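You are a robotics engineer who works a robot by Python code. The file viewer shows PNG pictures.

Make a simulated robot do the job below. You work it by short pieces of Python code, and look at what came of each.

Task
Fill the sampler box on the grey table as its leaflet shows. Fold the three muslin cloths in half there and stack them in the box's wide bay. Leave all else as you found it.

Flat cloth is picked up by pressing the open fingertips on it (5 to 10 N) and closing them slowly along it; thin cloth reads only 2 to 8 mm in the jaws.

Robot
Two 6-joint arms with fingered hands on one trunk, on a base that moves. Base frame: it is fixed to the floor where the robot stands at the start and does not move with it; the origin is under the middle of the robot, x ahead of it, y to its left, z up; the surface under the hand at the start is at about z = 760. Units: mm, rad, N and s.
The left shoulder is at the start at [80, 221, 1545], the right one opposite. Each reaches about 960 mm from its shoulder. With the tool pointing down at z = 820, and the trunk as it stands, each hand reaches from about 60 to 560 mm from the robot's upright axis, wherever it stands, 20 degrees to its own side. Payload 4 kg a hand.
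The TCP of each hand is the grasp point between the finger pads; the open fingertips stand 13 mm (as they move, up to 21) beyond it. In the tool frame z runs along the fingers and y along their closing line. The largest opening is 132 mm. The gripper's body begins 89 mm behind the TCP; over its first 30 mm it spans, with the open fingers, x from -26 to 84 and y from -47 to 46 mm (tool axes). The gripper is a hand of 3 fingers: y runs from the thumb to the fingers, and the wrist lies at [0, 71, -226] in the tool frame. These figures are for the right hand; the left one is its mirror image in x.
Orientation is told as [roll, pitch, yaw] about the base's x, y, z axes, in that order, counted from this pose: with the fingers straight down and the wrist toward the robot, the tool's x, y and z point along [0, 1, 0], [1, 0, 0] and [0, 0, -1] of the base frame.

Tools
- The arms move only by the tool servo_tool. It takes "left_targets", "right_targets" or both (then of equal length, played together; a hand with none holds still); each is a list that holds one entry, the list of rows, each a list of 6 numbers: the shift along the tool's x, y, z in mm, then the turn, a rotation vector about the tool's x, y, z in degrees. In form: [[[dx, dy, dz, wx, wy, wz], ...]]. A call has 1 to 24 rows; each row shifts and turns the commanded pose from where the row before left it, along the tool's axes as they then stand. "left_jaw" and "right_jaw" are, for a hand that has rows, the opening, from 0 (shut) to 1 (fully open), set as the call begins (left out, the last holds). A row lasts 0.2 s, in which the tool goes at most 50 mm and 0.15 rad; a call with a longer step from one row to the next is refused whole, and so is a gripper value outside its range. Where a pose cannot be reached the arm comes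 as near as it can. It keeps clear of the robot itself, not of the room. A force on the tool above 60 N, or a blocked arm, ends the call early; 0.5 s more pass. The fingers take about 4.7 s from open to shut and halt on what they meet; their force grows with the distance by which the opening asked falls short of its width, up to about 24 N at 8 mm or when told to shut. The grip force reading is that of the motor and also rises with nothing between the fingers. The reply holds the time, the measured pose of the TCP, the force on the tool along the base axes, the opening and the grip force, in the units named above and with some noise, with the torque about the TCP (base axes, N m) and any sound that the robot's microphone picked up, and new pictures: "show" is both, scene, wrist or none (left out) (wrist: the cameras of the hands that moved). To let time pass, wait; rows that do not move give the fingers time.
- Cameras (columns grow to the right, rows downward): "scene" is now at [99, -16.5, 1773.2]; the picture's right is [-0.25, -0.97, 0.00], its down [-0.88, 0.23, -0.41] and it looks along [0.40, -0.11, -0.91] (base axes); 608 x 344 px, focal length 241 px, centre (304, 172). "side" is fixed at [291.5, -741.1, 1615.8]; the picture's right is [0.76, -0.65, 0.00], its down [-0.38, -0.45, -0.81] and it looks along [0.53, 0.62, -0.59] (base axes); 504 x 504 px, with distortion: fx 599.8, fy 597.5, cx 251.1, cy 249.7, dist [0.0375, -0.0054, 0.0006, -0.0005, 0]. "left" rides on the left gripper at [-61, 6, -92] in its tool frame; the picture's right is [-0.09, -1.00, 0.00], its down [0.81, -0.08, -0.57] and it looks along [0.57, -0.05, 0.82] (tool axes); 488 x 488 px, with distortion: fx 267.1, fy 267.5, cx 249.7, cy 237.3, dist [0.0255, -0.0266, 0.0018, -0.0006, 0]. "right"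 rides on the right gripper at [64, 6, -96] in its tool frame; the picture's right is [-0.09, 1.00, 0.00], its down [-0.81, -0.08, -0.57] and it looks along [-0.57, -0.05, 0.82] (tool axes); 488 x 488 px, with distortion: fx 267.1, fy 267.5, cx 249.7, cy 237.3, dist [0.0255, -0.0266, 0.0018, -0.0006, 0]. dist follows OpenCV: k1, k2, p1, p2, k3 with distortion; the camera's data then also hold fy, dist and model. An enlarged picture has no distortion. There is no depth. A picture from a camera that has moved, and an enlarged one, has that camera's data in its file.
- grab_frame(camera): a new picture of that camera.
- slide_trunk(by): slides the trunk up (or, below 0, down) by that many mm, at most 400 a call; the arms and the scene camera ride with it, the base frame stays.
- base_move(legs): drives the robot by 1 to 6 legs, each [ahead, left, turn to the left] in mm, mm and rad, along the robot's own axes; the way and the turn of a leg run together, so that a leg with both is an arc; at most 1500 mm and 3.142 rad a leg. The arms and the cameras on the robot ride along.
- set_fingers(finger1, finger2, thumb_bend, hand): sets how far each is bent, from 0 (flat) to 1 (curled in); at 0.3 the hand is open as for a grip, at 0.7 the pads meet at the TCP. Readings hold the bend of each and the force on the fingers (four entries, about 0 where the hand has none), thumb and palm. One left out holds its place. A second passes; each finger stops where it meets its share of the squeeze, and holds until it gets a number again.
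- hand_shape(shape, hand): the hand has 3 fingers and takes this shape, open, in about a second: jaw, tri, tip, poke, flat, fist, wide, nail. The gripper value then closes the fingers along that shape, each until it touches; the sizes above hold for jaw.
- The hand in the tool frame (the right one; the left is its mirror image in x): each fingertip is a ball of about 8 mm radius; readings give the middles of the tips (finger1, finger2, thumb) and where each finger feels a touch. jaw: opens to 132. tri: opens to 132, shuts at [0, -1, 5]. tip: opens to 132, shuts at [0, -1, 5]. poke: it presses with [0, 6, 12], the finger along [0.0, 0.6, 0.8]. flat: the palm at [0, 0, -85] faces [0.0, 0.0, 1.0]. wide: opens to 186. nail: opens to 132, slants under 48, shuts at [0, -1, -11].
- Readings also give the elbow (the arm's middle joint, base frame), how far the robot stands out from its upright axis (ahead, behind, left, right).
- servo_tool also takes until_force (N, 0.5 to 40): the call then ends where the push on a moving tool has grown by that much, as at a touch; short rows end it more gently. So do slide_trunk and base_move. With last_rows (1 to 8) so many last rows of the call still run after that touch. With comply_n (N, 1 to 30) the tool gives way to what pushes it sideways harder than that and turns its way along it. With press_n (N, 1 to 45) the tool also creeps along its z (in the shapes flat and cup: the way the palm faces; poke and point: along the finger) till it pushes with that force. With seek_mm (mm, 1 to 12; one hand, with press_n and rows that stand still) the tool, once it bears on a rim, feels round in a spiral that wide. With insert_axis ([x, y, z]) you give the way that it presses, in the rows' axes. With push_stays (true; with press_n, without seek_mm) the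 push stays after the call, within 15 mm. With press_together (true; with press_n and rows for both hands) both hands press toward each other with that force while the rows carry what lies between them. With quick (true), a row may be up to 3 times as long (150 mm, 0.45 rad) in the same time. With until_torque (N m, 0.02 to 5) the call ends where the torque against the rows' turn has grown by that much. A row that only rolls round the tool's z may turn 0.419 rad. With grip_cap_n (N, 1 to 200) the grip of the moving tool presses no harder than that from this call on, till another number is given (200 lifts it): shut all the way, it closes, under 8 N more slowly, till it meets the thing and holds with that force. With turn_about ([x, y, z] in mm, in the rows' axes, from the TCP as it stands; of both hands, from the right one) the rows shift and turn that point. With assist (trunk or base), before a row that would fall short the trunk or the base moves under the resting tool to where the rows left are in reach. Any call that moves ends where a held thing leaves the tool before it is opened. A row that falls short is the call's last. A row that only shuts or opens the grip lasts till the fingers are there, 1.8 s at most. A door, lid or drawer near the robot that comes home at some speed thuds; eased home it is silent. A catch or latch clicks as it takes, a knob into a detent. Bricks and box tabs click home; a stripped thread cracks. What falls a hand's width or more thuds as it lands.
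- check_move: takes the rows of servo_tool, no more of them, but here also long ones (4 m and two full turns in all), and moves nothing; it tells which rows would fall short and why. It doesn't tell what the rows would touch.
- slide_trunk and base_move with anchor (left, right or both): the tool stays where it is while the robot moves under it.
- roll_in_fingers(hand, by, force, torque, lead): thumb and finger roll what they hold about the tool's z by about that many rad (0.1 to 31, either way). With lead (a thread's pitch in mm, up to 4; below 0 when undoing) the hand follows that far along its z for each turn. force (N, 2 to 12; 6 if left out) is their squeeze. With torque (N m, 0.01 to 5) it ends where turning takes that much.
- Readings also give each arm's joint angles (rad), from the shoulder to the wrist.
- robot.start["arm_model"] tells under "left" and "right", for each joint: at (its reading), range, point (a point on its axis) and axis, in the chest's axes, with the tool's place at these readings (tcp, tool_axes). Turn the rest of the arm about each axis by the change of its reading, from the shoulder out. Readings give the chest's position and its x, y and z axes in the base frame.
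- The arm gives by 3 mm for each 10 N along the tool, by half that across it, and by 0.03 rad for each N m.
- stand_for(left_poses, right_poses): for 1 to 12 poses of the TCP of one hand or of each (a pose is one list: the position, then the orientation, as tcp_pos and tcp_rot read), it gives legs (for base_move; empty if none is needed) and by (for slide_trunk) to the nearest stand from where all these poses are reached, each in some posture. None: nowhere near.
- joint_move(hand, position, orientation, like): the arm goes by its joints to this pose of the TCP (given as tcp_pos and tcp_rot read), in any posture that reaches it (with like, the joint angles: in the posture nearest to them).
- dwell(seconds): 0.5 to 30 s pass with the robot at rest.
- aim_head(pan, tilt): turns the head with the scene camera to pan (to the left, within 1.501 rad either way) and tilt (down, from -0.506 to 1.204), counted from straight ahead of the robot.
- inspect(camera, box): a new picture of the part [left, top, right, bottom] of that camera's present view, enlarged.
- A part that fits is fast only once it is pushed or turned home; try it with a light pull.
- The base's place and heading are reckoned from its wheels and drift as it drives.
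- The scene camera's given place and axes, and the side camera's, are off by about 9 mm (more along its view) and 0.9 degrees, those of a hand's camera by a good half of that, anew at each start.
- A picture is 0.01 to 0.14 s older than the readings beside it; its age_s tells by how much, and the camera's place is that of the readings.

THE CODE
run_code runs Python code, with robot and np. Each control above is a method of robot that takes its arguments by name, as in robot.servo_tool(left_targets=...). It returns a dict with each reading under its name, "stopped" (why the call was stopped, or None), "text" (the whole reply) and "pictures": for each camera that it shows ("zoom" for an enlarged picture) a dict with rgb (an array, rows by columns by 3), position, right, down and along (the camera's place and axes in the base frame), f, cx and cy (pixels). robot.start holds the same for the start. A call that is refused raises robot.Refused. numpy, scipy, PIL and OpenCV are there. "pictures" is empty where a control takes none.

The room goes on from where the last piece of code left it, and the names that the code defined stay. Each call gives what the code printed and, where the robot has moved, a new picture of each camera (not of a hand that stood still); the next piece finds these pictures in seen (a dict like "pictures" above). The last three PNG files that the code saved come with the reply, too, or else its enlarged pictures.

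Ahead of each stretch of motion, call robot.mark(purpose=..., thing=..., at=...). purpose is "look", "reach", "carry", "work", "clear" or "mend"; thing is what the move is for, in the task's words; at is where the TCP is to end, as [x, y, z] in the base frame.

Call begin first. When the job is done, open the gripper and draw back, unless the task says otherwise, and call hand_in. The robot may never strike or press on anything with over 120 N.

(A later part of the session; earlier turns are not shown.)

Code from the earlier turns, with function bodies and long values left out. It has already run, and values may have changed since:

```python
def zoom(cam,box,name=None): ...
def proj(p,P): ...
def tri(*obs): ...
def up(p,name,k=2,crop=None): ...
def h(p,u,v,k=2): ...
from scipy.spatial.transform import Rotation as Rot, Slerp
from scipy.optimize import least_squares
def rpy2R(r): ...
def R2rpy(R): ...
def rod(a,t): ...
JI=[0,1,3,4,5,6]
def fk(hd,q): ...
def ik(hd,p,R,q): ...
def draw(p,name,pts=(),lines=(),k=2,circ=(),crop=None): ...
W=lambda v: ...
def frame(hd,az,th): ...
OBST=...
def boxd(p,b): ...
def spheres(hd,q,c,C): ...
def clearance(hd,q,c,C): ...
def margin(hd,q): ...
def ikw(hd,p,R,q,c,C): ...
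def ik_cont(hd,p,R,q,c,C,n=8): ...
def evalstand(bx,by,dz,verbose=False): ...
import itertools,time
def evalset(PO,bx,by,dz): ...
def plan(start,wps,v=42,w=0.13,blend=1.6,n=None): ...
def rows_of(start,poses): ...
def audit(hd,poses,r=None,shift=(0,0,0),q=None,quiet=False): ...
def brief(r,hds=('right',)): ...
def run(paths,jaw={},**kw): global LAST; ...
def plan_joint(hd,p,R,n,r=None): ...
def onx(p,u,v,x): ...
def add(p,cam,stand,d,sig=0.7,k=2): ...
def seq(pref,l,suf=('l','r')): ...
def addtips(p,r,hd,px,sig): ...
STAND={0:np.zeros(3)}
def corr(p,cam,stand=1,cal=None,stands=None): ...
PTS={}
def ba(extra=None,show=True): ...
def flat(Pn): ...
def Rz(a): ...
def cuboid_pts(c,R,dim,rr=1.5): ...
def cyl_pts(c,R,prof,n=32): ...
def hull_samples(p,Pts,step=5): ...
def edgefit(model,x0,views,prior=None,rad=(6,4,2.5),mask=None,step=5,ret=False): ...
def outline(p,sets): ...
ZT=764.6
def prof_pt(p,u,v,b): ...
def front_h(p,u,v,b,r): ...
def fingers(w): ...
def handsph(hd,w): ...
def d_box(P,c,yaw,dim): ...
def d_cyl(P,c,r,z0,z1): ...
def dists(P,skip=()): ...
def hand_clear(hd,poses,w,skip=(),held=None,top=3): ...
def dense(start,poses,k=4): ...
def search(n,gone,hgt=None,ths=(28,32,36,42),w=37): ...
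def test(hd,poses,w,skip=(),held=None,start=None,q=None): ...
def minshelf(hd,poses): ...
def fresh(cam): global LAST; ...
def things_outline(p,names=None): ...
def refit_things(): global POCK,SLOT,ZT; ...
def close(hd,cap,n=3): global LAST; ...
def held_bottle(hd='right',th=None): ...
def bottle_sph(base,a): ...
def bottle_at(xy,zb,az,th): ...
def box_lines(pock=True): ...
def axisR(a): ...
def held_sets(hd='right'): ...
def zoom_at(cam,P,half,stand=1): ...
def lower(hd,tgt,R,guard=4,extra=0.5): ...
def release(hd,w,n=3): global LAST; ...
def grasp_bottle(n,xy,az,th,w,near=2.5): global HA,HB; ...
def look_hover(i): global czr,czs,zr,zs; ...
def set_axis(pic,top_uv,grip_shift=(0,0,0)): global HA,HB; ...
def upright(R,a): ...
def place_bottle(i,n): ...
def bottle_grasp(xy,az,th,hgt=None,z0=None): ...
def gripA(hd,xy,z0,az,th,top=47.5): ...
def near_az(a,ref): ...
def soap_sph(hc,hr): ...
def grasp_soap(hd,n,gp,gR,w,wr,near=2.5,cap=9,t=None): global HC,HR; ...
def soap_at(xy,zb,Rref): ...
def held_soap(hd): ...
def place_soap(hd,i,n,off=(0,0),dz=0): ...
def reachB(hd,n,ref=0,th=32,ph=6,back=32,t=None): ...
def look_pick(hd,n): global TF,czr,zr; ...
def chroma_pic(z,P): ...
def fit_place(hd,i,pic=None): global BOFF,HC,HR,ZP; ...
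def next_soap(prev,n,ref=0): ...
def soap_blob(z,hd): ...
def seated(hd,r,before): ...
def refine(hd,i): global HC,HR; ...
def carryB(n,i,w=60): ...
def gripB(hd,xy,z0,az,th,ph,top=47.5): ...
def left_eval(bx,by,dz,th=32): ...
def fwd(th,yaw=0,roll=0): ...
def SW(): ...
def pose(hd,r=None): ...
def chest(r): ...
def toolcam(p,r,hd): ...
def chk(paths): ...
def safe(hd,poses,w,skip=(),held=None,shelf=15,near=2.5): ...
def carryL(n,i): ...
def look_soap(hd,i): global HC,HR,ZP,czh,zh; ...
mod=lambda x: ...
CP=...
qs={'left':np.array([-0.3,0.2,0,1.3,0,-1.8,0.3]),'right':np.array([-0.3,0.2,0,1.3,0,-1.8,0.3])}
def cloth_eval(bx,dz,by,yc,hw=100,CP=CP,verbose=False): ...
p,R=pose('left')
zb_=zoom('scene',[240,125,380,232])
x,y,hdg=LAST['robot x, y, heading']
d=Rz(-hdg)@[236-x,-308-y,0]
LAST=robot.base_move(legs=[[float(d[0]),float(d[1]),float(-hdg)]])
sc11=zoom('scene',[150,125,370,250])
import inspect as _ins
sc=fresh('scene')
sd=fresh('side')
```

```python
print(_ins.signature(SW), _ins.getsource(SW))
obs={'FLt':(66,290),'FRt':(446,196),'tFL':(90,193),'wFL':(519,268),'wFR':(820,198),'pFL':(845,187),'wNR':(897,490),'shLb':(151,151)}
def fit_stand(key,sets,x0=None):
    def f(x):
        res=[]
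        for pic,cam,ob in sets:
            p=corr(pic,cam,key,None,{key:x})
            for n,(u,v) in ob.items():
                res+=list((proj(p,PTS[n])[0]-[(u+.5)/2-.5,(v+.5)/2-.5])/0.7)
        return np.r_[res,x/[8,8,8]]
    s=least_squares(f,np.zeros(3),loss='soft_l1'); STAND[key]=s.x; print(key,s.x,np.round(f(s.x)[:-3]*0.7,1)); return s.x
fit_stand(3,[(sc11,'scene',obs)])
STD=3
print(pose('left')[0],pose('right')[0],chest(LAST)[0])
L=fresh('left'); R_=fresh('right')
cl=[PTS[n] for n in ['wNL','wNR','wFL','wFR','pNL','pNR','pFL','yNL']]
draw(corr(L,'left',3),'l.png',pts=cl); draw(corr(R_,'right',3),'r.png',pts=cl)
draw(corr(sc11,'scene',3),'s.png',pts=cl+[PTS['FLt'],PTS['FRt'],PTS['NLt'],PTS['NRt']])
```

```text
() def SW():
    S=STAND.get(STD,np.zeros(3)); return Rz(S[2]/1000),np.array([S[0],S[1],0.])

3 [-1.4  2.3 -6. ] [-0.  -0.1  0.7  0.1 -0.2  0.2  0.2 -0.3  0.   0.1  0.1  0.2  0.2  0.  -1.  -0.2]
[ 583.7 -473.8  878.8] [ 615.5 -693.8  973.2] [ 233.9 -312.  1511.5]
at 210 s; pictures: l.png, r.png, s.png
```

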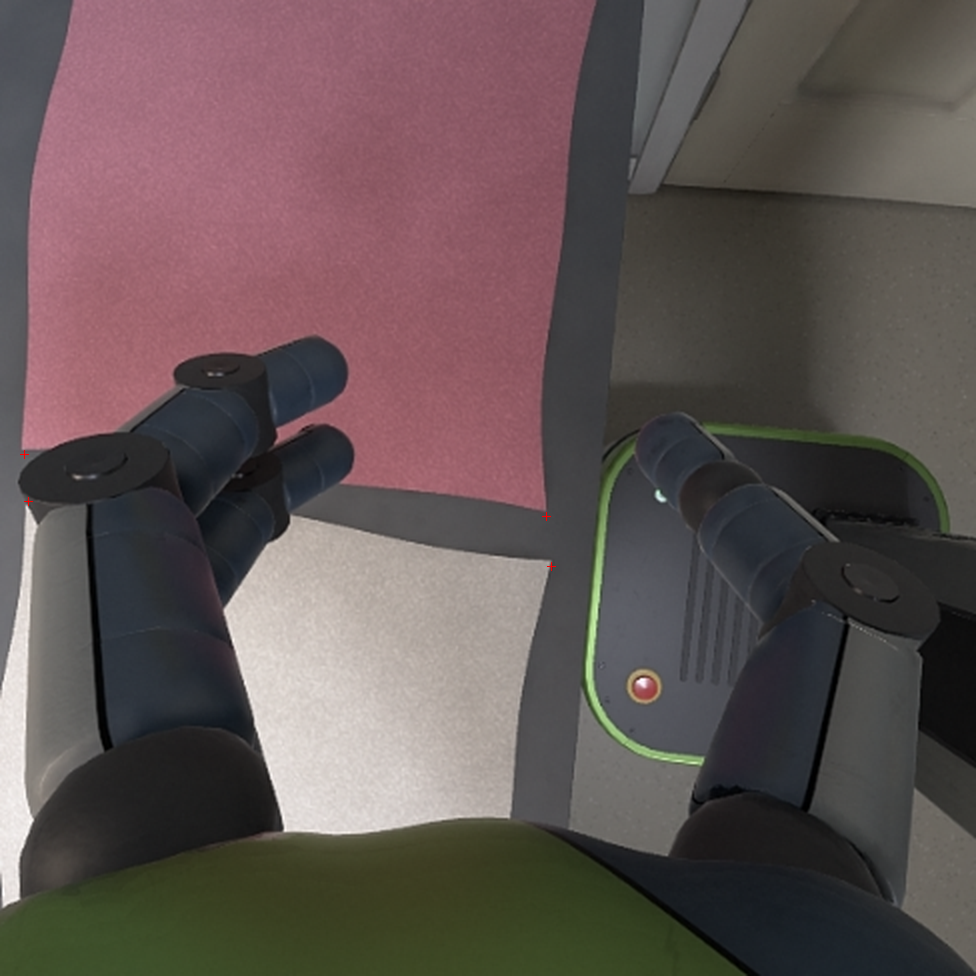

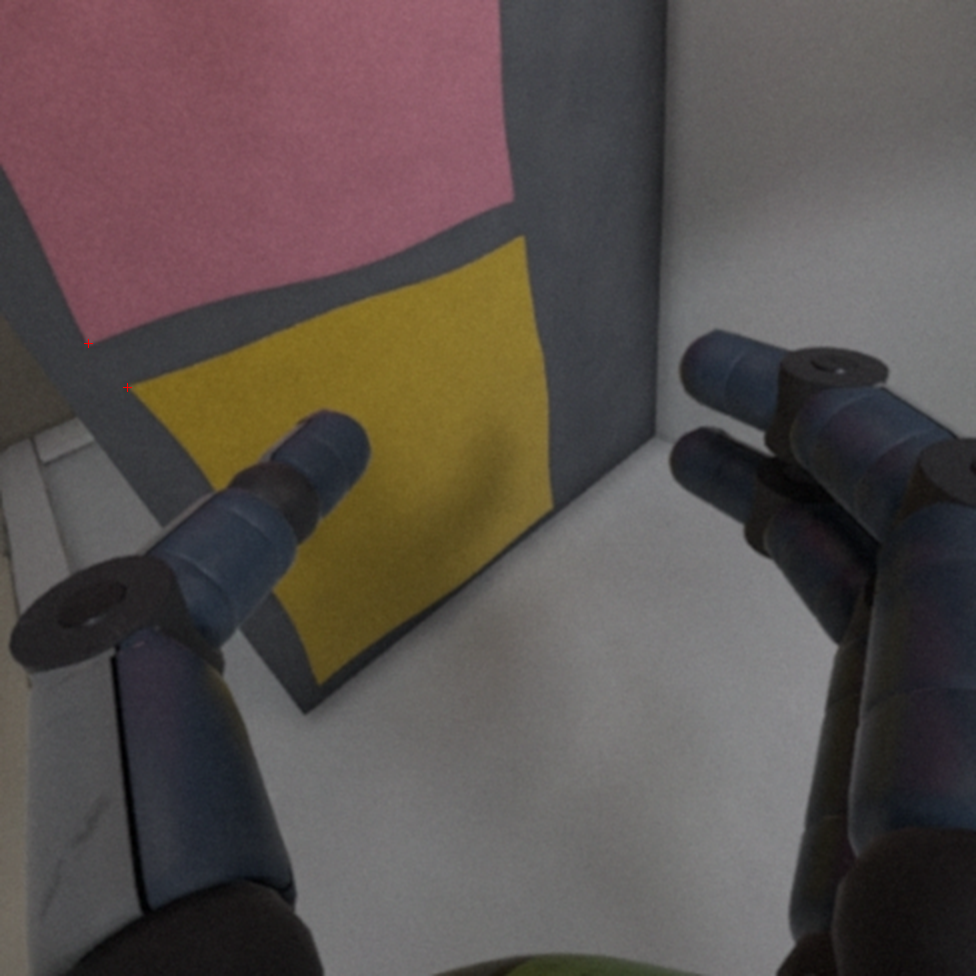

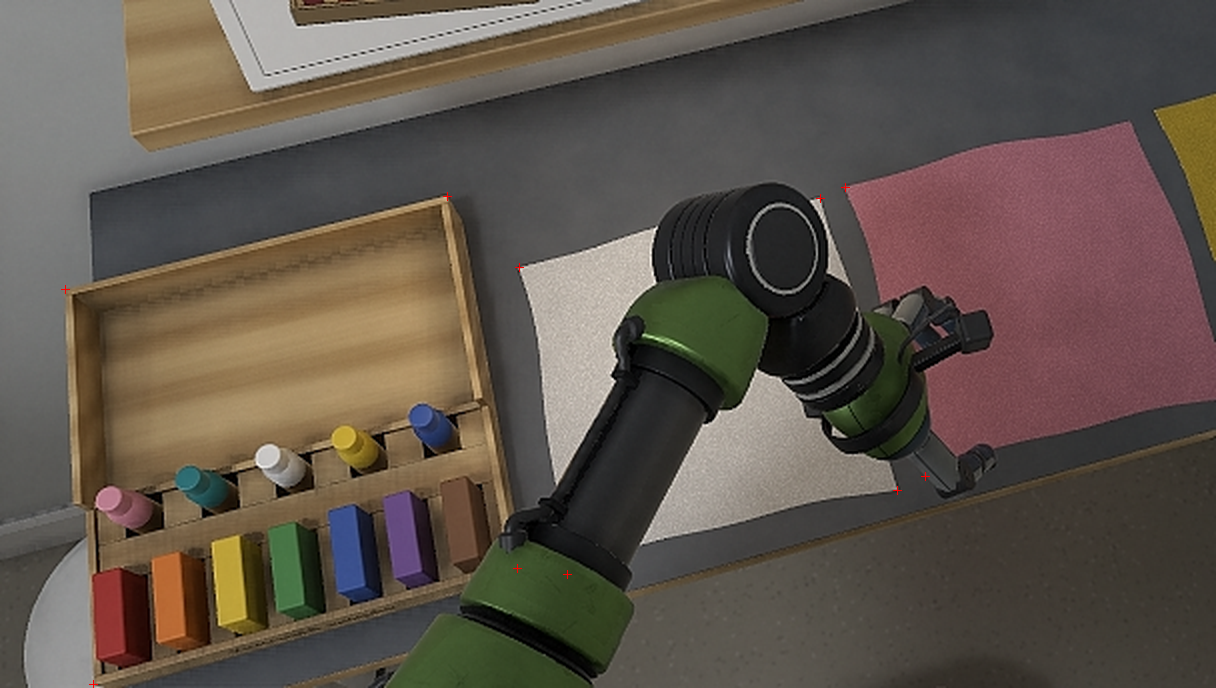

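```python
print(CP)
for bx in (234,250,260):
  for dz in (-33,-70,0,30):
    print(bx,dz,cloth_eval(bx,dz,-312,-305,CP=[('far',786,ZT+13,1.5),('far5',786,ZT+13,6),('up',770,ZT+60,22),('top',690,ZT+110,45),('near',600,ZT+30,45),('near2',600,ZT+30,60)]))
am=robot.start['arm_model']['right']; print([j['range'] for j in am['joints']] if 'joints' in am else am)
```

```text
[('corner', 590, np.float64(774.2282419558483), 1.5), ('arc1', 615, np.float64(831.2282419558483), 22), ('arc2', 690, np.float64(871.2282419558483), 40), ('end', 805, np.float64(779.2282419558483), 35), ('crease', 690, np.float64(774.2282419558483), 1.5), ('lift1', 690, np.float64(821.2282419558483), 22), ('high', 725, np.float64(951.2282419558483), 45), ('touch', 725, np.float64(896.2282419558483), 45), ('mid', 785, np.float64(841.2282419558483), 45), ('lay', 848, np.float64(779.2282419558483), 40)]
234 -33 [('far', 36, 0.3, 0.38, -9, 449), ('far5', 18, -0.13, -0.1, -22, 463), ('up', 0, 0.32, 1.13, -5, 426), ('top', 0, 0.57, 1.72, 125, 373), ('near', 0, 0.79, 1.59, 233, 337), ('near2', 0, 0.74, 1.5, 294, 314)]
234 -70 [('far', 14, 0.01, 0.05, -36, 460), ('far5', 0, 0.3, 0.48, -1, 449), ('up', 0, 0.2, 1.28, -5, 424), ('top', 0, 0.46, 1.84, 125, 371), ('near', 0, 0.73, 1.73, 233, 330), ('near2', 0, 0.69, 1.66, 294, 302)]
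234 0 [('far', 58, 0.02, 0.06, -35, 456), ('far5', 46, 0.13, 0.16, -24, 452), ('up', 0, 0.43, 0.96, -5, 430), ('top', 0, 0.66, 1.61, 125, 376), ('near', 0, 0.83, 1.45, 233, 346), ('near2', 0, 0.79, 1.35, 294, 328)]
234 30 [('far', 75, -0.1, -0.06, -43, 458), ('far5', 63, -0.01, 0.02, -37, 457), ('up', 0, 0.56, 0.77, -5, 436), ('top', 0, 0.75, 1.49, 125, 380), ('near', 0, 0.88, 1.31, 233, 356), ('near2', 0, 0.85, 1.19, 294, 343)]
250 -33 [('far', 25, -0.14, -0.11, -37, 459), ('far5', 14, 0.14, 0.17, -23, 457), ('up', 0, 0.3, 1.19, -5, 423), ('top', 0, 0.57, 1.76, 125, 366), ('near', 0, 0.76, 1.61, 233, 327), ('near2', 0, 0.71, 1.52, 294, 302)]
250 -70 [('far', 0, 0.27, 0.37, -19, 453), ('far5', 0, 0.23, 0.66, 9, 444), ('up', 0, 0.18, 1.34, -5, 420), ('top', 0, 0.47, 1.87, 125, 364), ('near', 0, 0.72, 1.75, 233, 319), ('near2', 0, 0.66, 1.67, 294, 289)]
250 0 [('far', 43, 0.17, 0.2, -20, 443), ('far5', 30, 0.41, 0.45, -14, 446), ('up', 0, 0.41, 1.04, -5, 427), ('top', 0, 0.67, 1.64, 125, 369), ('near', 0, 0.8, 1.47, 233, 337), ('near2', 0, 0.77, 1.37, 294, 317)]
250 30 [('far', 67, -0.03, 0.01, -48, 457), ('far5', 54, 0.0, 0.04, -39, 457), ('up', 0, 0.53, 0.87, -5, 432), ('top', 0, 0.76, 1.53, 125, 373), ('near', 0, 0.85, 1.33, 233, 347), ('near2', 0, 0.83, 1.21, 294, 334)]
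260 -33 [('far', 16, -0.1, -0.06, -42, 463), ('far5', 0, 0.19, 0.23, -25, 456), ('up', 0, 0.29, 1.23, -5, 420), ('top', 0, 0.58, 1.77, 125, 361), ('near', 0, 0.74, 1.62, 233, 320), ('near2', 0, 0.7, 1.53, 294, 295)]
260 -70 [('far', 0, 0.21, 0.54, -8, 448), ('far5', 0, 0.2, 0.74, 13, 441), ('up', 0, 0.17, 1.37, -5, 418), ('top', 0, 0.47, 1.89, 125, 359), ('near', 0, 0.7, 1.76, 233, 311), ('near2', 0, 0.64, 1.68, 294, 281)]
260 0 [('far', 40, -0.17, -0.13, -28, 463), ('far5', 21, -0.16, -0.12, -25, 443), ('up', 0, 0.4, 1.08, -5, 424), ('top', 0, 0.67, 1.66, 125, 364), ('near', 0, 0.78, 1.49, 233, 330), ('near2', 0, 0.75, 1.38, 294, 310)]
260 30 [('far', 61, 0.01, 0.04, -43, 457), ('far5', 43, -0.13, -0.1, -43, 462), ('up', 0, 0.52, 0.92, -5, 429), ('top', 0, 0.76, 1.55, 125, 368), ('near', 0, 0.83, 1.35, 233, 341), ('near2', 0, 0.81, 1.22, 294, 327)]
{'at': [-0.06964, 0.42848, 0.0, 0.88261, 0.04957, -2.00573, 0.074], 'range': [[-1.8675, 1.8675], [-1.15192, 2.16421], [0.0, 0.0], [0.03491, 2.56563], [-2.86234, 2.86234], [-2.00713, 2.00713], [-3.00197, 3.00197]], 'point': [[74.6, -220.9, 104.0], [74.9, -220.9, 0.4], [121.9, -217.6, -101.8], [265.8, -207.7, -324.3], [361.9, -201.0, -388.8], [586.3, -185.3, -447.7], [541.6, -185.3, -501.6]], 'axis': [[0.0033, 0.0, -1.0], [0.0695, -0.9976, 0.0002], [0.0, 0.0, 0.0], [0.0695, -0.9976, 0.0002], [0.965, 0.0672, -0.2535], [0.0569, -0.9972, -0.0478], [-0.6388, 0.0004, -0.7694]], 'slides': [False, False, False, False, False, False, False], 'tcp': [516.7, -185.2, -673.7], 'tool_axes': [[0.0, 1.0, 0.0006], [1.0, 0.0, 0.0052], [0.0052, 0.0006, -1.0]]}
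at 210 s; pictures: none, as the robot has not moved
```

```python
print(qs, JI, OBST)
FL=np.diag([-1.,-1,1])
def flp(th,yaw=0,roll=0): return fwd(th,yaw,roll)@FL
def ev2(bx,dz,CPs,hw=100,dy=0,hd='right',sgn=1):
    c=np.array([bx,-305+dy,1544.3+dz]); s=1 if hd=='left' else -1
    q=np.array([0.3*-s,0.0,0,1.4,-0.3*s*sgn,-0.6,-2.6*s]); out=[]
    prev=None
    for nm,x,z,th in CPs:
        p=np.array([x,-305+s*hw,z]); R=flp(th)
        seq=[(p,R)] if prev is None else plan(prev,[(p,R)],v=20,w=0.06,blend=0.01)
        wm=9; sh=999; em=0
        for pp,RR in seq:
            q,e=ikw(hd,pp,RR,q,c,np.eye(3)); cl=clearance(hd,q,c,np.eye(3)); wm=min(wm,margin(hd,q)[0]); sh=min(sh,cl['shelf'],cl['leaf']); em=max(em,e)
        prev=(p,R); print('  ',nm,round(em),round(wm,2),sh,np.round(q[JI],2).tolist())
CP2=[('pre',740,ZT+60,10),('far',786,ZT+13,0),('up',765,ZT+65,15),('top',690,ZT+105,30),('near',600,ZT+25,45),('back',650,ZT+60,15),('crease',690,ZT+13,0),('high',735,ZT+190,10),('touch',725,ZT+135,15),('mid',785,ZT+85,20),('lay',845,ZT+22,0)]
for bx,dz in((234,-33),(180,-33),(234,20)):
    print(bx,dz); ev2(bx,dz,CP2)
```

```text
{'left': array([-0.3,  0.2,  0. ,  1.3,  0. , -1.8,  0.3]), 'right': array([-0.3,  0.2,  0. ,  1.3,  0. , -1.8,  0.3])} [0, 1, 3, 4, 5, 6] {'shelf': (array([ 761., -563., 1109.]), array([1100.,  -53., 1135.])), 'leaf': (array([ 765., -545., 1140.]), array([1100., -112., 1500.])), 'wall': (array([  978., -3000.,     0.]), array([1500., 3000., 3000.])), 'wallR': (array([-2000., -1500.,     0.]), array([1500., -995., 3000.]))}
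234 -33
   pre 0 -0.81 94 [-0.36, -0.06, 1.43, -0.5, -0.59, 3.81]
   far 0 -0.76 60 [-0.29, 0.21, 1.01, -0.35, -0.57, 3.66]
   up 0 -0.9 62 [-0.35, -0.04, 1.39, -0.62, -0.51, 3.91]
   top 0 -1.58 107 [-0.53, -0.33, 1.66, -1.28, -0.52, 4.58]
   near 0 -2.47 168 [-0.99, -0.35, 1.21, -1.9, -1.08, 5.47]
   back 0 -2.4 179 [-0.52, -0.31, 1.62, -0.82, -0.59, 4.18]
   crease 0 -1.07 121 [-0.37, -0.06, 1.33, -0.39, -0.65, 3.75]
   high 0 -0.73 20 [-0.37, -0.11, 1.87, -0.34, -0.95, 3.59]
   touch 0 -0.78 38 [-0.4, -0.18, 1.74, -0.51, -0.71, 3.78]
   mid 0 -0.98 74 [-0.35, -0.04, 1.42, -0.72, -0.47, 3.99]
   lay 0 -0.89 29 [-0.26, 0.4, 0.74, -0.35, -0.5, 3.65]
180 -33
   pre 0 -0.74 94 [-0.31, 0.08, 1.27, -0.46, -0.56, 3.75]
   far 0 -0.71 60 [-0.26, 0.41, 0.71, -0.37, -0.47, 3.68]
   up 0 -0.85 62 [-0.31, 0.11, 1.23, -0.58, -0.46, 3.85]
   top 0 -1.47 107 [-0.44, -0.21, 1.56, -1.21, -0.44, 4.47]
   near 0 -2.54 168 [-0.74, -0.27, 1.16, -2.1, -0.89, 5.55]
   back 0 -2.46 179 [-0.43, -0.18, 1.52, -0.72, -0.54, 4.04]
   crease 0 -0.94 121 [-0.32, 0.08, 1.17, -0.36, -0.62, 3.69]
   high 0 -0.67 20 [-0.32, 0.02, 1.72, -0.3, -0.92, 3.53]
   touch 0 -0.7 38 [-0.34, -0.05, 1.61, -0.45, -0.68, 3.7]
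   mid 0 -0.94 74 [-0.3, 0.11, 1.25, -0.69, -0.42, 3.94]
   lay 16 -0.86 26 [-0.23, 0.56, 0.52, -0.24, -0.4, 3.53]
234 20
   pre 0 -1.0 94 [-0.36, -0.0, 1.2, -0.67, -0.45, 4.0]
   far 0 -0.94 60 [-0.29, 0.35, 0.62, -0.58, -0.34, 3.92]
   up 0 -1.18 62 [-0.35, 0.03, 1.15, -0.87, -0.38, 4.18]
   top 0 -1.9 107 [-0.53, -0.27, 1.44, -1.56, -0.5, 4.9]
   near 0 -2.69 168 [-0.99, -0.19, 0.85, -2.0, -1.15, 5.69]
   back 0 -2.61 179 [-0.52, -0.24, 1.4, -1.03, -0.49, 4.43]
   crease 0 -1.3 121 [-0.37, 0.02, 1.07, -0.52, -0.49, 3.9]
   high 0 -0.86 20 [-0.37, -0.11, 1.71, -0.39, -0.8, 3.66]
   touch 0 -0.91 38 [-0.4, -0.15, 1.56, -0.62, -0.58, 3.92]
   mid 0 -1.32 74 [-0.35, 0.02, 1.18, -1.03, -0.35, 4.32]
   lay 20 -1.2 9 [-0.26, 0.59, 0.24, -0.68, -0.19, 4.01]
at 210 s; pictures: none, as the robot has not moved
```

```python
def sm(t,a=0,b=1):
    t=np.clip((t-a)/(b-a),0,1); return t*t*(3-2*t)
c,C=chest(LAST)
tg={'left':np.array([779,-211,ZT+42]),'right':np.array([774,-406,ZT+42])}
Rt=flp(-1,-1.4)
qt={}
for hd,s in(('left',1),('right',-1)):
    q=np.array([0.3*s,0.2,0,1.0,0.35*s,-0.57,2.6*s]); q,e=ikw(hd,tg[hd],Rt,q,c,C); qt[hd]=q; print(hd,np.round(q,2),e,LAST[hd+'_joint angles'])
def armgap(ql,qr,c,C):
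    a=spheres('left',ql,c,C); b=spheres('right',qr,c,C)
    return min(np.linalg.norm(p-p2)-r-r2 for p,r in a for p2,r2 in b)
def both(paths,w,skip=(),show=False):
    c,C=chest(LAST); q={hd:np.array(LAST[hd+'_joint angles'],float) for hd in('left','right')}; N=max(len(x) for x in paths.values()); gap=999; cl={}; mm=9; em=0; dq=0
    for i in range(N):
        for hd,ps in paths.items():
            p,R=ps[min(i,len(ps)-1)]; q0=q[hd].copy(); q[hd],e=ikw(hd,p,R,q[hd],c,C); em=max(em,e); mm=min(mm,margin(hd,q[hd])[0]); dq=max(dq,np.abs(q[hd]-q0).max())
            for k,x in clearance(hd,q[hd],c,C).items(): cl[k]=min(cl.get(k,9999),x)
        g=armgap(q['left'],q['right'],c,C); gap=min(gap,g)
        if show: print(i,round(g),[ (np.round(paths[hd][min(i,len(paths[hd])-1)][0]).tolist(),np.round(q[hd][JI],2).tolist()) for hd in paths])
    print('rows',N,'ikerr',round(em,1),'margin',round(mm,2),'dq',round(dq,2),'armgap',round(gap),cl)
    for hd,ps in paths.items():
        x=np.array(rows_of(pose(hd),ps)); print('  ',hd,'step',np.linalg.norm(x[:,:3],axis=1).max().round(1),np.linalg.norm(x[:,3:],axis=1).max().round(1),hand_clear(hd,dense(pose(hd),ps),w,skip))
    ok=chk(paths); print('   check_move',ok); return ok
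N=30; paths={}
def trap(t,a=0.12):
    v=1/(1-a)
    return v*t*t/(2*a) if t<a else (1-v*(1-t)**2/(2*a) if t>1-a else v*(t-a/2))
for hd in tg:
    q0=np.array(LAST[hd+'_joint angles'],float); p0,R0=pose(hd); ps=[]
    Rf0=C@fk(hd,q0)[1]
    for k in range(1,N+1):
        t=k/N; u=trap(t); R=C@fk(hd,q0+u*(qt[hd]-q0))[1]
        R=Rot.from_rotvec((1-u)*Rot.from_matrix(R0@Rf0.T).as_rotvec()).as_matrix()@R
        sy=sm(t,0,0.55) if hd=='left' else sm(t,0.35,0.95)
        x=p0[0]+(tg[hd][0]-p0[0])*sm(t,0.2,1); z=p0[2]+(tg[hd][2]-p0[2])*(sm(t,0.45,1) if hd=='left' else sm(t,0.1,1))
        ps.append((np.array([x,p0[1]+sy*(tg[hd][1]-p0[1]),z]),R))
    paths[hd]=ps
both(paths,60,show=True)
```

```text
left [-0.3  0.1  0.   1.2 -0.3 -0.7  3.5] 0.00041670277210529926 [-0.672, 0.094, 0.0, 1.386, 0.771, -1.682, 0.449]
right [-0.3  0.2  0.   1.2 -0.3 -0.7 -2.6] 0.00017431955433107365 [0.634, -0.333, 0.0, 2.143, 0.017, -1.772, -0.546]
0 111 [([584.0, -471.0, 879.0], [-0.67, 0.1, 1.38, 0.77, -1.68, 0.47]), ([615.0, -694.0, 973.0], [0.63, -0.32, 2.13, 0.01, -1.77, -0.56])]
1 116 [([584.0, -463.0, 879.0], [-0.67, 0.08, 1.42, 0.75, -1.68, 0.53]), ([615.0, -694.0, 973.0], [0.64, -0.32, 2.13, 0.01, -1.76, -0.61])]
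2 125 [([584.0, -451.0, 879.0], [-0.68, 0.05, 1.47, 0.73, -1.66, 0.64]), ([615.0, -694.0, 973.0], [0.65, -0.32, 2.13, 0.0, -1.74, -0.71])]
3 139 [([584.0, -435.0, 879.0], [-0.68, 0.02, 1.53, 0.69, -1.64, 0.79]), ([615.0, -694.0, 973.0], [0.67, -0.32, 2.12, -0.0, -1.72, -0.84])]
4 158 [([584.0, -416.0, 879.0], [-0.69, -0.02, 1.59, 0.65, -1.61, 0.94]), ([615.0, -694.0, 971.0], [0.69, -0.31, 2.1, -0.01, -1.69, -0.97])]
5 182 [([584.0, -395.0, 879.0], [-0.69, -0.05, 1.64, 0.61, -1.59, 1.08]), ([615.0, -694.0, 967.0], [0.71, -0.3, 2.09, -0.01, -1.65, -1.1])]
6 209 [([585.0, -372.0, 879.0], [-0.68, -0.08, 1.68, 0.57, -1.57, 1.21]), ([616.0, -694.0, 963.0], [0.72, -0.29, 2.07, -0.01, -1.62, -1.23])]
7 220 [([588.0, -348.0, 879.0], [-0.66, -0.1, 1.71, 0.52, -1.55, 1.33]), ([619.0, -694.0, 958.0], [0.73, -0.27, 2.04, -0.01, -1.58, -1.35])]
8 227 [([592.0, -325.0, 879.0], [-0.63, -0.12, 1.74, 0.48, -1.54, 1.44]), ([622.0, -694.0, 952.0], [0.73, -0.25, 2.0, -0.0, -1.54, -1.47])]
9 235 [([598.0, -301.0, 879.0], [-0.6, -0.14, 1.75, 0.44, -1.52, 1.53]), ([627.0, -694.0, 945.0], [0.72, -0.23, 1.97, -0.0, -1.5, -1.58])]
10 244 [([606.0, -279.0, 879.0], [-0.56, -0.14, 1.76, 0.4, -1.5, 1.63]), ([633.0, -693.0, 937.0], [0.71, -0.21, 1.93, 0.0, -1.46, -1.68])]
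11 251 [([614.0, -259.0, 879.0], [-0.52, -0.14, 1.76, 0.36, -1.48, 1.72]), ([640.0, -688.0, 929.0], [0.68, -0.19, 1.89, 0.0, -1.42, -1.77])]
12 258 [([624.0, -241.0, 879.0], [-0.48, -0.13, 1.75, 0.32, -1.46, 1.81]), ([648.0, -679.0, 921.0], [0.64, -0.18, 1.86, -0.0, -1.37, -1.85])]
13 264 [([634.0, -227.0, 879.0], [-0.45, -0.11, 1.73, 0.29, -1.43, 1.9]), ([657.0, -665.0, 912.0], [0.59, -0.17, 1.83, -0.01, -1.32, -1.92])]
14 269 [([645.0, -217.0, 877.0], [-0.42, -0.09, 1.7, 0.25, -1.4, 2.0]), ([666.0, -649.0, 902.0], [0.52, -0.16, 1.79, -0.02, -1.28, -1.97])]
15 273 [([657.0, -212.0, 874.0], [-0.41, -0.06, 1.67, 0.22, -1.36, 2.11]), ([675.0, -630.0, 893.0], [0.45, -0.15, 1.76, -0.04, -1.23, -2.02])]
16 275 [([669.0, -211.0, 870.0], [-0.4, -0.03, 1.62, 0.18, -1.31, 2.22]), ([685.0, -608.0, 883.0], [0.37, -0.14, 1.73, -0.06, -1.18, -2.06])]
17 276 [([681.0, -211.0, 865.0], [-0.39, 0.0, 1.57, 0.14, -1.26, 2.34]), ([695.0, -586.0, 874.0], [0.29, -0.12, 1.69, -0.08, -1.14, -2.09])]
18 249 [([694.0, -211.0, 859.0], [-0.38, 0.03, 1.51, 0.11, -1.2, 2.45]), ([705.0, -562.0, 865.0], [0.2, -0.1, 1.65, -0.11, -1.1, -2.12])]
19 222 [([706.0, -211.0, 853.0], [-0.37, 0.06, 1.46, 0.07, -1.14, 2.56]), ([714.0, -538.0, 856.0], [0.12, -0.08, 1.6, -0.14, -1.06, -2.15])]
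20 196 [([717.0, -211.0, 846.0], [-0.36, 0.09, 1.41, 0.03, -1.09, 2.68]), ([724.0, -514.0, 847.0], [0.04, -0.05, 1.55, -0.18, -1.02, -2.18])]
21 171 [([728.0, -211.0, 839.0], [-0.35, 0.11, 1.36, -0.0, -1.03, 2.79]), ([733.0, -491.0, 839.0], [-0.04, -0.02, 1.49, -0.21, -0.98, -2.21])]
22 148 [([739.0, -211.0, 832.0], [-0.34, 0.13, 1.32, -0.04, -0.97, 2.91]), ([741.0, -470.0, 832.0], [-0.11, 0.02, 1.43, -0.24, -0.94, -2.26])]
23 127 [([748.0, -211.0, 826.0], [-0.33, 0.14, 1.28, -0.08, -0.91, 3.03]), ([749.0, -451.0, 825.0], [-0.17, 0.05, 1.38, -0.27, -0.9, -2.3])]
24 109 [([757.0, -211.0, 820.0], [-0.31, 0.15, 1.25, -0.12, -0.85, 3.15]), ([756.0, -434.0, 819.0], [-0.22, 0.08, 1.32, -0.29, -0.85, -2.36])]
25 94 [([765.0, -211.0, 814.0], [-0.3, 0.16, 1.22, -0.16, -0.8, 3.27]), ([762.0, -421.0, 813.0], [-0.26, 0.11, 1.27, -0.31, -0.81, -2.43])]
26 85 [([771.0, -211.0, 810.0], [-0.29, 0.16, 1.2, -0.2, -0.75, 3.39]), ([767.0, -412.0, 809.0], [-0.29, 0.13, 1.23, -0.32, -0.77, -2.5])]
27 80 [([775.0, -211.0, 806.0], [-0.29, 0.15, 1.19, -0.23, -0.72, 3.48]), ([771.0, -407.0, 806.0], [-0.31, 0.15, 1.2, -0.33, -0.74, -2.57])]
28 79 [([778.0, -211.0, 804.0], [-0.28, 0.15, 1.18, -0.25, -0.69, 3.53]), ([773.0, -406.0, 804.0], [-0.32, 0.15, 1.18, -0.33, -0.72, -2.61])]
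29 79 [([779.0, -211.0, 803.0], [-0.28, 0.15, 1.18, -0.26, -0.69, 3.55]), ([774.0, -406.0, 803.0], [-0.32, 0.16, 1.18, -0.33, -0.71, -2.63])]
rows 30 ikerr 0.0 margin -0.55 dq 0.15 armgap 79 {'shelf': 11, 'leaf': 35, 'wall': 151, 'wallR': 206}
   left step 24.3 8.3 [('table', 29.0), ('box R', 35.9), ('box low', 47.7)]
   right step 27.4 7.2 [('table', 29.0), ('wall', 137.8), ('box R', 235.3)]
   CHECK: left hand would fall short: row 20, 21, 22, 23, 24 (row 20: joint 6 at its end (1 is at the shoulder); short by 10.0 mm and 0.122 rad; another posture of the arm reaches the last pose; with assist the robot looks for a place from which the rows are in reach)
left fingertips at the last pose, as now bent (base frame): [[738.0, -195.0, 798.0], [739.0, -219.0, 799.0], [826.0, -209.0, 799.0]]
right fingertips at the last pose, as now bent (base frame): [[735.0, -413.0, 799.0], [735.0, -389.0, 799.0], [820.0, -403.0, 799.0]]
   check_move False
at 210 s; pictures: scene, side
```

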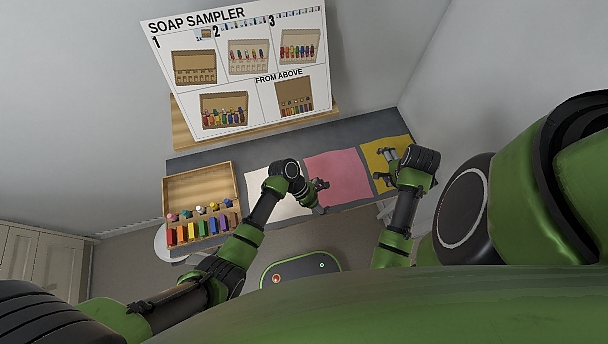

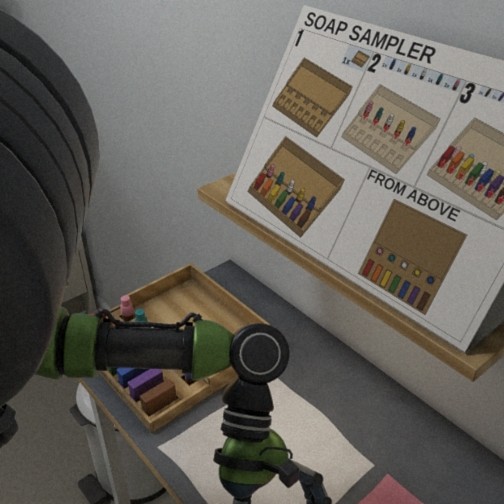

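```python
qt['left'][6]-=2*np.pi
def mk(N=30):
  paths={}
  for hd in tg:
    q0=np.array(LAST[hd+'_joint angles'],float); p0,R0=pose(hd); ps=[]
    Rf0=C@fk(hd,q0)[1]
    for k in range(1,N+1):
        t=k/N; u=trap(t,0.08); R=C@fk(hd,q0+u*(qt[hd]-q0))[1]
        R=Rot.from_rotvec((1-u)*Rot.from_matrix(R0@Rf0.T).as_rotvec()).as_matrix()@R
        sy=sm(t,0,0.5) if hd=='left' else sm(t,0.35,0.97)
        x=p0[0]+(tg[hd][0]-p0[0])*sm(t,0.35,1); z=p0[2]+(tg[hd][2]-p0[2])*(sm(t,0.35,1) if hd=='left' else sm(t,0.0,0.95))
        ps.append((np.array([x,p0[1]+sy*(tg[hd][1]-p0[1]),z]),R))
    paths[hd]=ps
  return paths
paths=mk(30)
both(paths,66,show=True)
for hd in paths: audit(hd,paths[hd])
```

```text
0 114 [([584.0, -470.0, 879.0], [-0.66, 0.09, 1.39, 0.76, -1.68, 0.42]), ([615.0, -694.0, 973.0], [0.63, -0.32, 2.13, 0.01, -1.77, -0.56])]
1 129 [([584.0, -461.0, 879.0], [-0.65, 0.05, 1.43, 0.74, -1.67, 0.35]), ([615.0, -694.0, 971.0], [0.64, -0.32, 2.12, 0.01, -1.75, -0.65])]
2 153 [([584.0, -446.0, 879.0], [-0.62, -0.0, 1.49, 0.7, -1.65, 0.23]), ([615.0, -694.0, 968.0], [0.66, -0.32, 2.11, 0.0, -1.72, -0.77])]
3 182 [([584.0, -428.0, 879.0], [-0.58, -0.06, 1.54, 0.66, -1.63, 0.09]), ([615.0, -694.0, 964.0], [0.68, -0.32, 2.09, -0.0, -1.68, -0.9])]
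4 217 [([584.0, -406.0, 879.0], [-0.53, -0.12, 1.59, 0.62, -1.61, -0.06]), ([615.0, -694.0, 959.0], [0.7, -0.31, 2.07, -0.01, -1.64, -1.03])]
5 243 [([584.0, -381.0, 879.0], [-0.46, -0.17, 1.63, 0.58, -1.6, -0.22]), ([615.0, -694.0, 954.0], [0.71, -0.3, 2.05, -0.01, -1.6, -1.15])]
6 256 [([584.0, -356.0, 879.0], [-0.38, -0.21, 1.66, 0.54, -1.58, -0.4]), ([615.0, -694.0, 947.0], [0.73, -0.29, 2.02, -0.01, -1.56, -1.27])]
7 264 [([584.0, -329.0, 879.0], [-0.29, -0.25, 1.68, 0.5, -1.57, -0.59]), ([615.0, -694.0, 941.0], [0.74, -0.28, 1.99, -0.0, -1.52, -1.4])]
8 269 [([584.0, -304.0, 879.0], [-0.2, -0.28, 1.7, 0.46, -1.55, -0.78]), ([615.0, -694.0, 933.0], [0.74, -0.26, 1.96, 0.0, -1.48, -1.51])]
9 268 [([584.0, -279.0, 879.0], [-0.1, -0.29, 1.71, 0.43, -1.54, -0.98]), ([615.0, -694.0, 925.0], [0.75, -0.25, 1.93, 0.01, -1.44, -1.63])]
10 265 [([584.0, -257.0, 879.0], [-0.02, -0.3, 1.71, 0.4, -1.52, -1.16]), ([616.0, -693.0, 917.0], [0.75, -0.24, 1.9, 0.01, -1.39, -1.74])]
11 263 [([587.0, -238.0, 878.0], [0.06, -0.3, 1.7, 0.38, -1.49, -1.34]), ([618.0, -689.0, 908.0], [0.73, -0.23, 1.87, 0.02, -1.35, -1.84])]
12 262 [([593.0, -224.0, 875.0], [0.11, -0.28, 1.69, 0.36, -1.46, -1.5]), ([623.0, -680.0, 899.0], [0.69, -0.22, 1.84, 0.02, -1.3, -1.92])]
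13 264 [([600.0, -214.0, 872.0], [0.13, -0.26, 1.67, 0.35, -1.42, -1.63]), ([629.0, -667.0, 890.0], [0.64, -0.22, 1.81, 0.01, -1.26, -1.98])]
14 268 [([610.0, -211.0, 869.0], [0.13, -0.23, 1.64, 0.33, -1.37, -1.74]), ([637.0, -651.0, 882.0], [0.58, -0.21, 1.79, -0.0, -1.21, -2.03])]
15 274 [([622.0, -211.0, 864.0], [0.11, -0.21, 1.62, 0.32, -1.31, -1.83]), ([646.0, -633.0, 873.0], [0.5, -0.21, 1.76, -0.02, -1.17, -2.07])]
16 281 [([634.0, -211.0, 859.0], [0.09, -0.17, 1.58, 0.3, -1.26, -1.92]), ([657.0, -613.0, 864.0], [0.42, -0.19, 1.72, -0.04, -1.12, -2.1])]
17 288 [([648.0, -211.0, 854.0], [0.06, -0.14, 1.55, 0.28, -1.21, -2.01]), ([668.0, -591.0, 855.0], [0.33, -0.18, 1.69, -0.07, -1.08, -2.12])]
18 293 [([663.0, -211.0, 848.0], [0.04, -0.1, 1.51, 0.26, -1.15, -2.1]), ([680.0, -568.0, 847.0], [0.24, -0.15, 1.65, -0.1, -1.05, -2.13])]
19 297 [([678.0, -211.0, 842.0], [0.01, -0.07, 1.48, 0.23, -1.1, -2.18]), ([692.0, -545.0, 840.0], [0.15, -0.13, 1.6, -0.13, -1.01, -2.15])]
20 298 [([693.0, -211.0, 837.0], [-0.02, -0.03, 1.44, 0.2, -1.05, -2.26]), ([704.0, -522.0, 832.0], [0.07, -0.09, 1.55, -0.17, -0.98, -2.17])]
21 296 [([707.0, -211.0, 831.0], [-0.05, 0.0, 1.4, 0.16, -0.99, -2.34]), ([716.0, -500.0, 826.0], [-0.01, -0.05, 1.49, -0.2, -0.95, -2.2])]
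22 266 [([722.0, -211.0, 825.0], [-0.08, 0.04, 1.36, 0.12, -0.94, -2.42]), ([727.0, -479.0, 820.0], [-0.08, -0.01, 1.44, -0.23, -0.91, -2.23])]
23 229 [([735.0, -211.0, 820.0], [-0.11, 0.07, 1.32, 0.07, -0.89, -2.49]), ([738.0, -459.0, 815.0], [-0.14, 0.03, 1.38, -0.26, -0.88, -2.27])]
24 192 [([747.0, -211.0, 816.0], [-0.14, 0.09, 1.29, 0.02, -0.84, -2.55]), ([748.0, -442.0, 810.0], [-0.2, 0.07, 1.32, -0.29, -0.84, -2.32])]
25 158 [([758.0, -211.0, 811.0], [-0.18, 0.12, 1.25, -0.04, -0.8, -2.61]), ([757.0, -427.0, 807.0], [-0.24, 0.1, 1.27, -0.31, -0.81, -2.38])]
26 126 [([767.0, -211.0, 808.0], [-0.21, 0.13, 1.23, -0.11, -0.75, -2.66]), ([764.0, -416.0, 805.0], [-0.28, 0.13, 1.22, -0.32, -0.77, -2.46])]
27 99 [([773.0, -211.0, 805.0], [-0.25, 0.14, 1.2, -0.19, -0.72, -2.7]), ([769.0, -409.0, 803.0], [-0.3, 0.14, 1.19, -0.33, -0.74, -2.54])]
28 83 [([778.0, -211.0, 804.0], [-0.27, 0.15, 1.18, -0.24, -0.69, -2.73]), ([773.0, -406.0, 803.0], [-0.32, 0.15, 1.18, -0.33, -0.72, -2.6])]
29 79 [([779.0, -211.0, 803.0], [-0.28, 0.15, 1.18, -0.26, -0.69, -2.73]), ([774.0, -406.0, 803.0], [-0.32, 0.16, 1.18, -0.33, -0.71, -2.63])]
rows 30 ikerr 0.0 margin 0.24 dq 0.19 armgap 79 {'shelf': 27, 'leaf': 56, 'wall': 151, 'wallR': 205}
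   left step 26.2 7.9 [('blue bottle', 16.1), ('brown soap', 17.0), ('box R', 21.0)]
   right step 27.3 6.9 [('table', 28.3), ('wall', 137.5), ('box R', 235.9)]
   check_move True
left rows 30 ikerr 0.0 margin (np.float64(0.27), 6, 29) {'shelf': 27, 'leaf': 56, 'wall': 151, 'wallR': 503} q_end [-0.28, 0.15, 1.18, -0.26, -0.69, -2.73]
right rows 30 ikerr 0.0 margin (np.float64(0.24), 5, 0) {'shelf': 37, 'leaf': 65, 'wall': 156, 'wallR': 205} q_end [-0.32, 0.16, 1.18, -0.33, -0.71, -2.63]
at 210 s; pictures: scene, side
```

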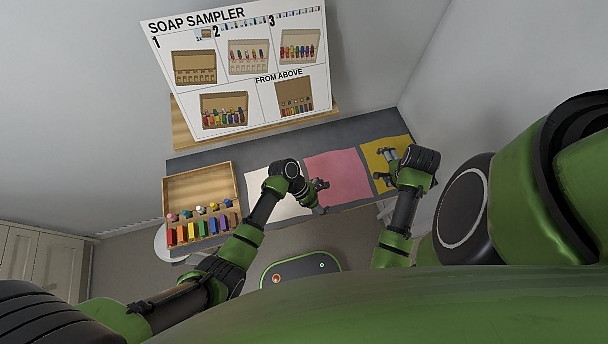

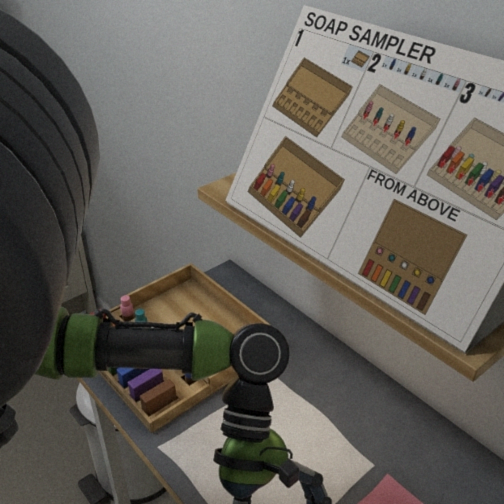

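```python
def mk(N=30):
  paths={}
  for hd in tg:
    q0=np.array(LAST[hd+'_joint angles'],float); p0,R0=pose(hd); ps=[]
    Rf0=C@fk(hd,q0)[1]
    for k in range(1,N+1):
        t=k/N; u=trap(t,0.08); R=C@fk(hd,q0+u*(qt[hd]-q0))[1]
        R=Rot.from_rotvec((1-u)*Rot.from_matrix(R0@Rf0.T).as_rotvec()).as_matrix()@R
        sy=(0.7*sm(t,0,0.5)+0.3*sm(t,0.3,1)) if hd=='left' else sm(t,0.3,0.97)
        x=p0[0]+(tg[hd][0]-p0[0])*sm(t,0.3,1); z=p0[2]+(tg[hd][2]-p0[2])*(sm(t,0.3,1) if hd=='left' else sm(t,0.0,0.9))
        ps.append((np.array([x,p0[1]+sy*(tg[hd][1]-p0[1]),z]),R))
    paths[hd]=ps
  return paths
paths=mk(29)
both(paths,66)
seq=[(780,ZT+13,-1),(760,ZT+60,12),(690,ZT+95,28),(605,ZT+25,40),(640,ZT+60,15),(690,ZT+13,0),(700,ZT+100,8),(735,ZT+190,14),(725,ZT+135,15),(785,ZT+80,15),(845,ZT+22,2)]
full={hd:paths[hd][2::3]+[paths[hd][-1]]+[(np.array([x,tg[hd][1],z]),flp(th)) for x,z,th in seq] for hd in tg}
both(full,20,skip=('table',),show=True)
```

```text
rows 29 ikerr 0.0 margin 0.24 dq 0.17 armgap 79 {'shelf': 26, 'leaf': 55, 'wall': 151, 'wallR': 210}
   left step 19.0 8.2 [('table', 29.0), ('blue bottle', 36.7), ('box R', 38.7)]
   right step 26.4 7.1 [('table', 26.7), ('wall', 137.5), ('box R', 235.8)]
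   check_move True
0 147 [([584.0, -453.0, 879.0], [-0.63, 0.0, 1.48, 0.7, -1.63, 0.23]), ([615.0, -694.0, 967.0], [0.66, -0.32, 2.11, 0.0, -1.71, -0.79])]
1 227 [([584.0, -405.0, 879.0], [-0.53, -0.14, 1.6, 0.58, -1.55, -0.19]), ([615.0, -694.0, 950.0], [0.72, -0.3, 2.04, -0.01, -1.59, -1.18])]
2 261 [([584.0, -349.0, 879.0], [-0.36, -0.25, 1.67, 0.47, -1.47, -0.67]), ([616.0, -694.0, 927.0], [0.74, -0.26, 1.94, 0.0, -1.45, -1.55])]
3 277 [([598.0, -299.0, 873.0], [-0.17, -0.26, 1.66, 0.38, -1.39, -1.17]), ([627.0, -672.0, 898.0], [0.66, -0.24, 1.84, 0.0, -1.31, -1.82])]
4 282 [([628.0, -272.0, 861.0], [-0.09, -0.18, 1.58, 0.31, -1.27, -1.59]), ([652.0, -623.0, 869.0], [0.47, -0.21, 1.75, -0.04, -1.17, -1.97])]
5 294 [([669.0, -255.0, 846.0], [-0.09, -0.08, 1.48, 0.23, -1.13, -1.93]), ([685.0, -559.0, 842.0], [0.21, -0.15, 1.62, -0.12, -1.04, -2.05])]
6 272 [([712.0, -238.0, 829.0], [-0.11, 0.03, 1.36, 0.14, -0.98, -2.24]), ([720.0, -494.0, 820.0], [-0.02, -0.04, 1.46, -0.22, -0.94, -2.14])]
7 181 [([749.0, -223.0, 815.0], [-0.17, 0.11, 1.26, 0.01, -0.84, -2.5]), ([750.0, -439.0, 806.0], [-0.2, 0.08, 1.29, -0.3, -0.84, -2.29])]
8 98 [([774.0, -213.0, 805.0], [-0.25, 0.15, 1.2, -0.19, -0.72, -2.69]), ([770.0, -409.0, 803.0], [-0.3, 0.15, 1.19, -0.33, -0.74, -2.53])]
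9 79 [([779.0, -211.0, 803.0], [-0.28, 0.15, 1.18, -0.26, -0.69, -2.73]), ([774.0, -406.0, 803.0], [-0.32, 0.16, 1.18, -0.33, -0.71, -2.63])]
10 79 [([780.0, -211.0, 774.0], [-0.28, 0.2, 1.03, -0.33, -0.59, -2.64]), ([780.0, -406.0, 774.0], [-0.31, 0.21, 1.01, -0.34, -0.59, -2.62])]
11 79 [([760.0, -211.0, 821.0], [-0.34, -0.03, 1.38, -0.54, -0.55, -2.45]), ([760.0, -406.0, 821.0], [-0.37, -0.02, 1.37, -0.56, -0.55, -2.43])]
12 79 [([690.0, -211.0, 856.0], [-0.51, -0.31, 1.63, -1.23, -0.51, -1.75]), ([690.0, -406.0, 856.0], [-0.54, -0.3, 1.62, -1.23, -0.53, -1.75])]
13 79 [([605.0, -211.0, 786.0], [-0.9, -0.37, 1.3, -1.85, -0.94, -0.9]), ([605.0, -406.0, 786.0], [-0.92, -0.35, 1.29, -1.84, -0.94, -0.91])]
14 79 [([640.0, -211.0, 821.0], [-0.53, -0.33, 1.64, -0.84, -0.6, -2.07]), ([640.0, -406.0, 821.0], [-0.56, -0.32, 1.63, -0.85, -0.61, -2.06])]
15 79 [([690.0, -211.0, 774.0], [-0.37, -0.06, 1.34, -0.39, -0.65, -2.53]), ([690.0, -406.0, 774.0], [-0.39, -0.05, 1.32, -0.41, -0.66, -2.51])]
16 79 [([700.0, -211.0, 861.0], [-0.39, -0.17, 1.67, -0.43, -0.75, -2.54]), ([700.0, -406.0, 861.0], [-0.42, -0.16, 1.66, -0.45, -0.76, -2.53])]
17 79 [([735.0, -211.0, 951.0], [-0.37, -0.15, 1.88, -0.4, -0.87, -2.64]), ([735.0, -406.0, 951.0], [-0.4, -0.14, 1.87, -0.42, -0.87, -2.62])]
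18 79 [([725.0, -211.0, 896.0], [-0.39, -0.18, 1.74, -0.5, -0.71, -2.51]), ([725.0, -406.0, 896.0], [-0.42, -0.17, 1.73, -0.52, -0.72, -2.49])]
19 79 [([785.0, -211.0, 841.0], [-0.33, -0.0, 1.4, -0.55, -0.53, -2.46]), ([785.0, -406.0, 841.0], [-0.35, 0.01, 1.39, -0.57, -0.54, -2.43])]
20 79 [([845.0, -211.0, 783.0], [-0.25, 0.38, 0.78, -0.38, -0.47, -2.61]), ([845.0, -406.0, 783.0], [-0.28, 0.39, 0.76, -0.41, -0.47, -2.57])]
rows 21 ikerr 0.0 margin 0.27 dq 1.17 armgap 79 {'shelf': 26, 'leaf': 52, 'wall': 91, 'wallR': 211}
   left step 110.1 25.0 [('blue bottle', 35.8), ('box R', 40.3), ('box low', 41.0)]
   right step 110.1 25.0 [('wall', 71.1), ('box R', 226.2), ('box low', 228.8)]
   check_move True
at 210 s; pictures: scene, side
```

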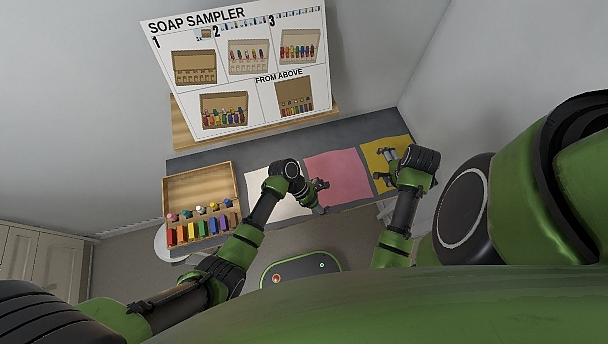

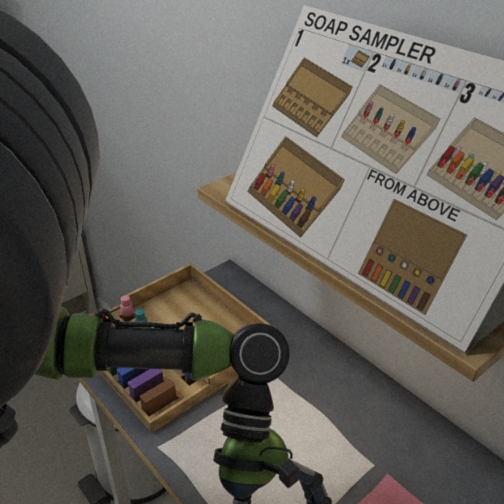

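```python
robot.mark(purpose='reach',thing='white muslin cloth',at=[779,-308,775])
r=run(paths,jaw={'left':44/132,'right':44/132},grip_cap_n=200)
print(r['left_joint angles'],r['right_joint angles'])
cl=[PTS[n] for n in ['wNL','wNR','wFL','wFR','pNL','pNR','pFL','yNL']]
L=fresh('left'); R_=fresh('right'); sc=fresh('scene')
def tipsW(hd):
    p,R=pose(hd); return [p+R@np.array(t) for t in LAST[hd+'_fingertips']]
def foot(hd): return [np.r_[t[:2],ZT+1] for t in tipsW(hd)]
draw(corr(L,'left',3),'l.png',pts=cl+foot('left')); draw(corr(R_,'right',3),'r.png',pts=cl+foot('right'))
z,zc=zoom_at('scene',[700,-300,ZT],55,3); draw(zc,'s.png',pts=cl)
```

```text
t 218.0 stopped None chest [239.0, -310.4, 1511.5]
left [782.5, -207.8, 802.7] [0.007, -0.016, 3.122] F [-0.7, 0.3, 0.5] w 42.6 g 0.1 ff [0.1, 0.0, 0.1, 0.0, 0.1, 0.0] tips [[-12.2, 28.9, 5.8], [11.8, 30.5, 6.1], [-0.4, -30.9, 4.2]]
right [778.0, -402.1, 803.5] [0.002, -0.017, 3.126] F [0.0, 0.4, 0.1] w 44.5 g 0.0 ff [0.0, 0.1, 0.0, 0.0, 0.0, 0.0] tips [[12.1, 30.1, 4.5], [-11.9, 28.4, 4.9], [-0.6, -30.7, 4.0]]
  err left [ 0.8  0.8 -0.5] [-0.4 -0.1 -0.1]
  err right [0.1 1.5 0.3] [-0.1 -0.   0.2]
[-0.283, 0.14, 0.0, 1.201, -0.255, -0.689, -2.733] [-0.321, 0.14, 0.0, 1.203, -0.325, -0.716, -2.628]
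at 218 s; pictures: scene, right, left, side, l.png, r.png, s.png
```

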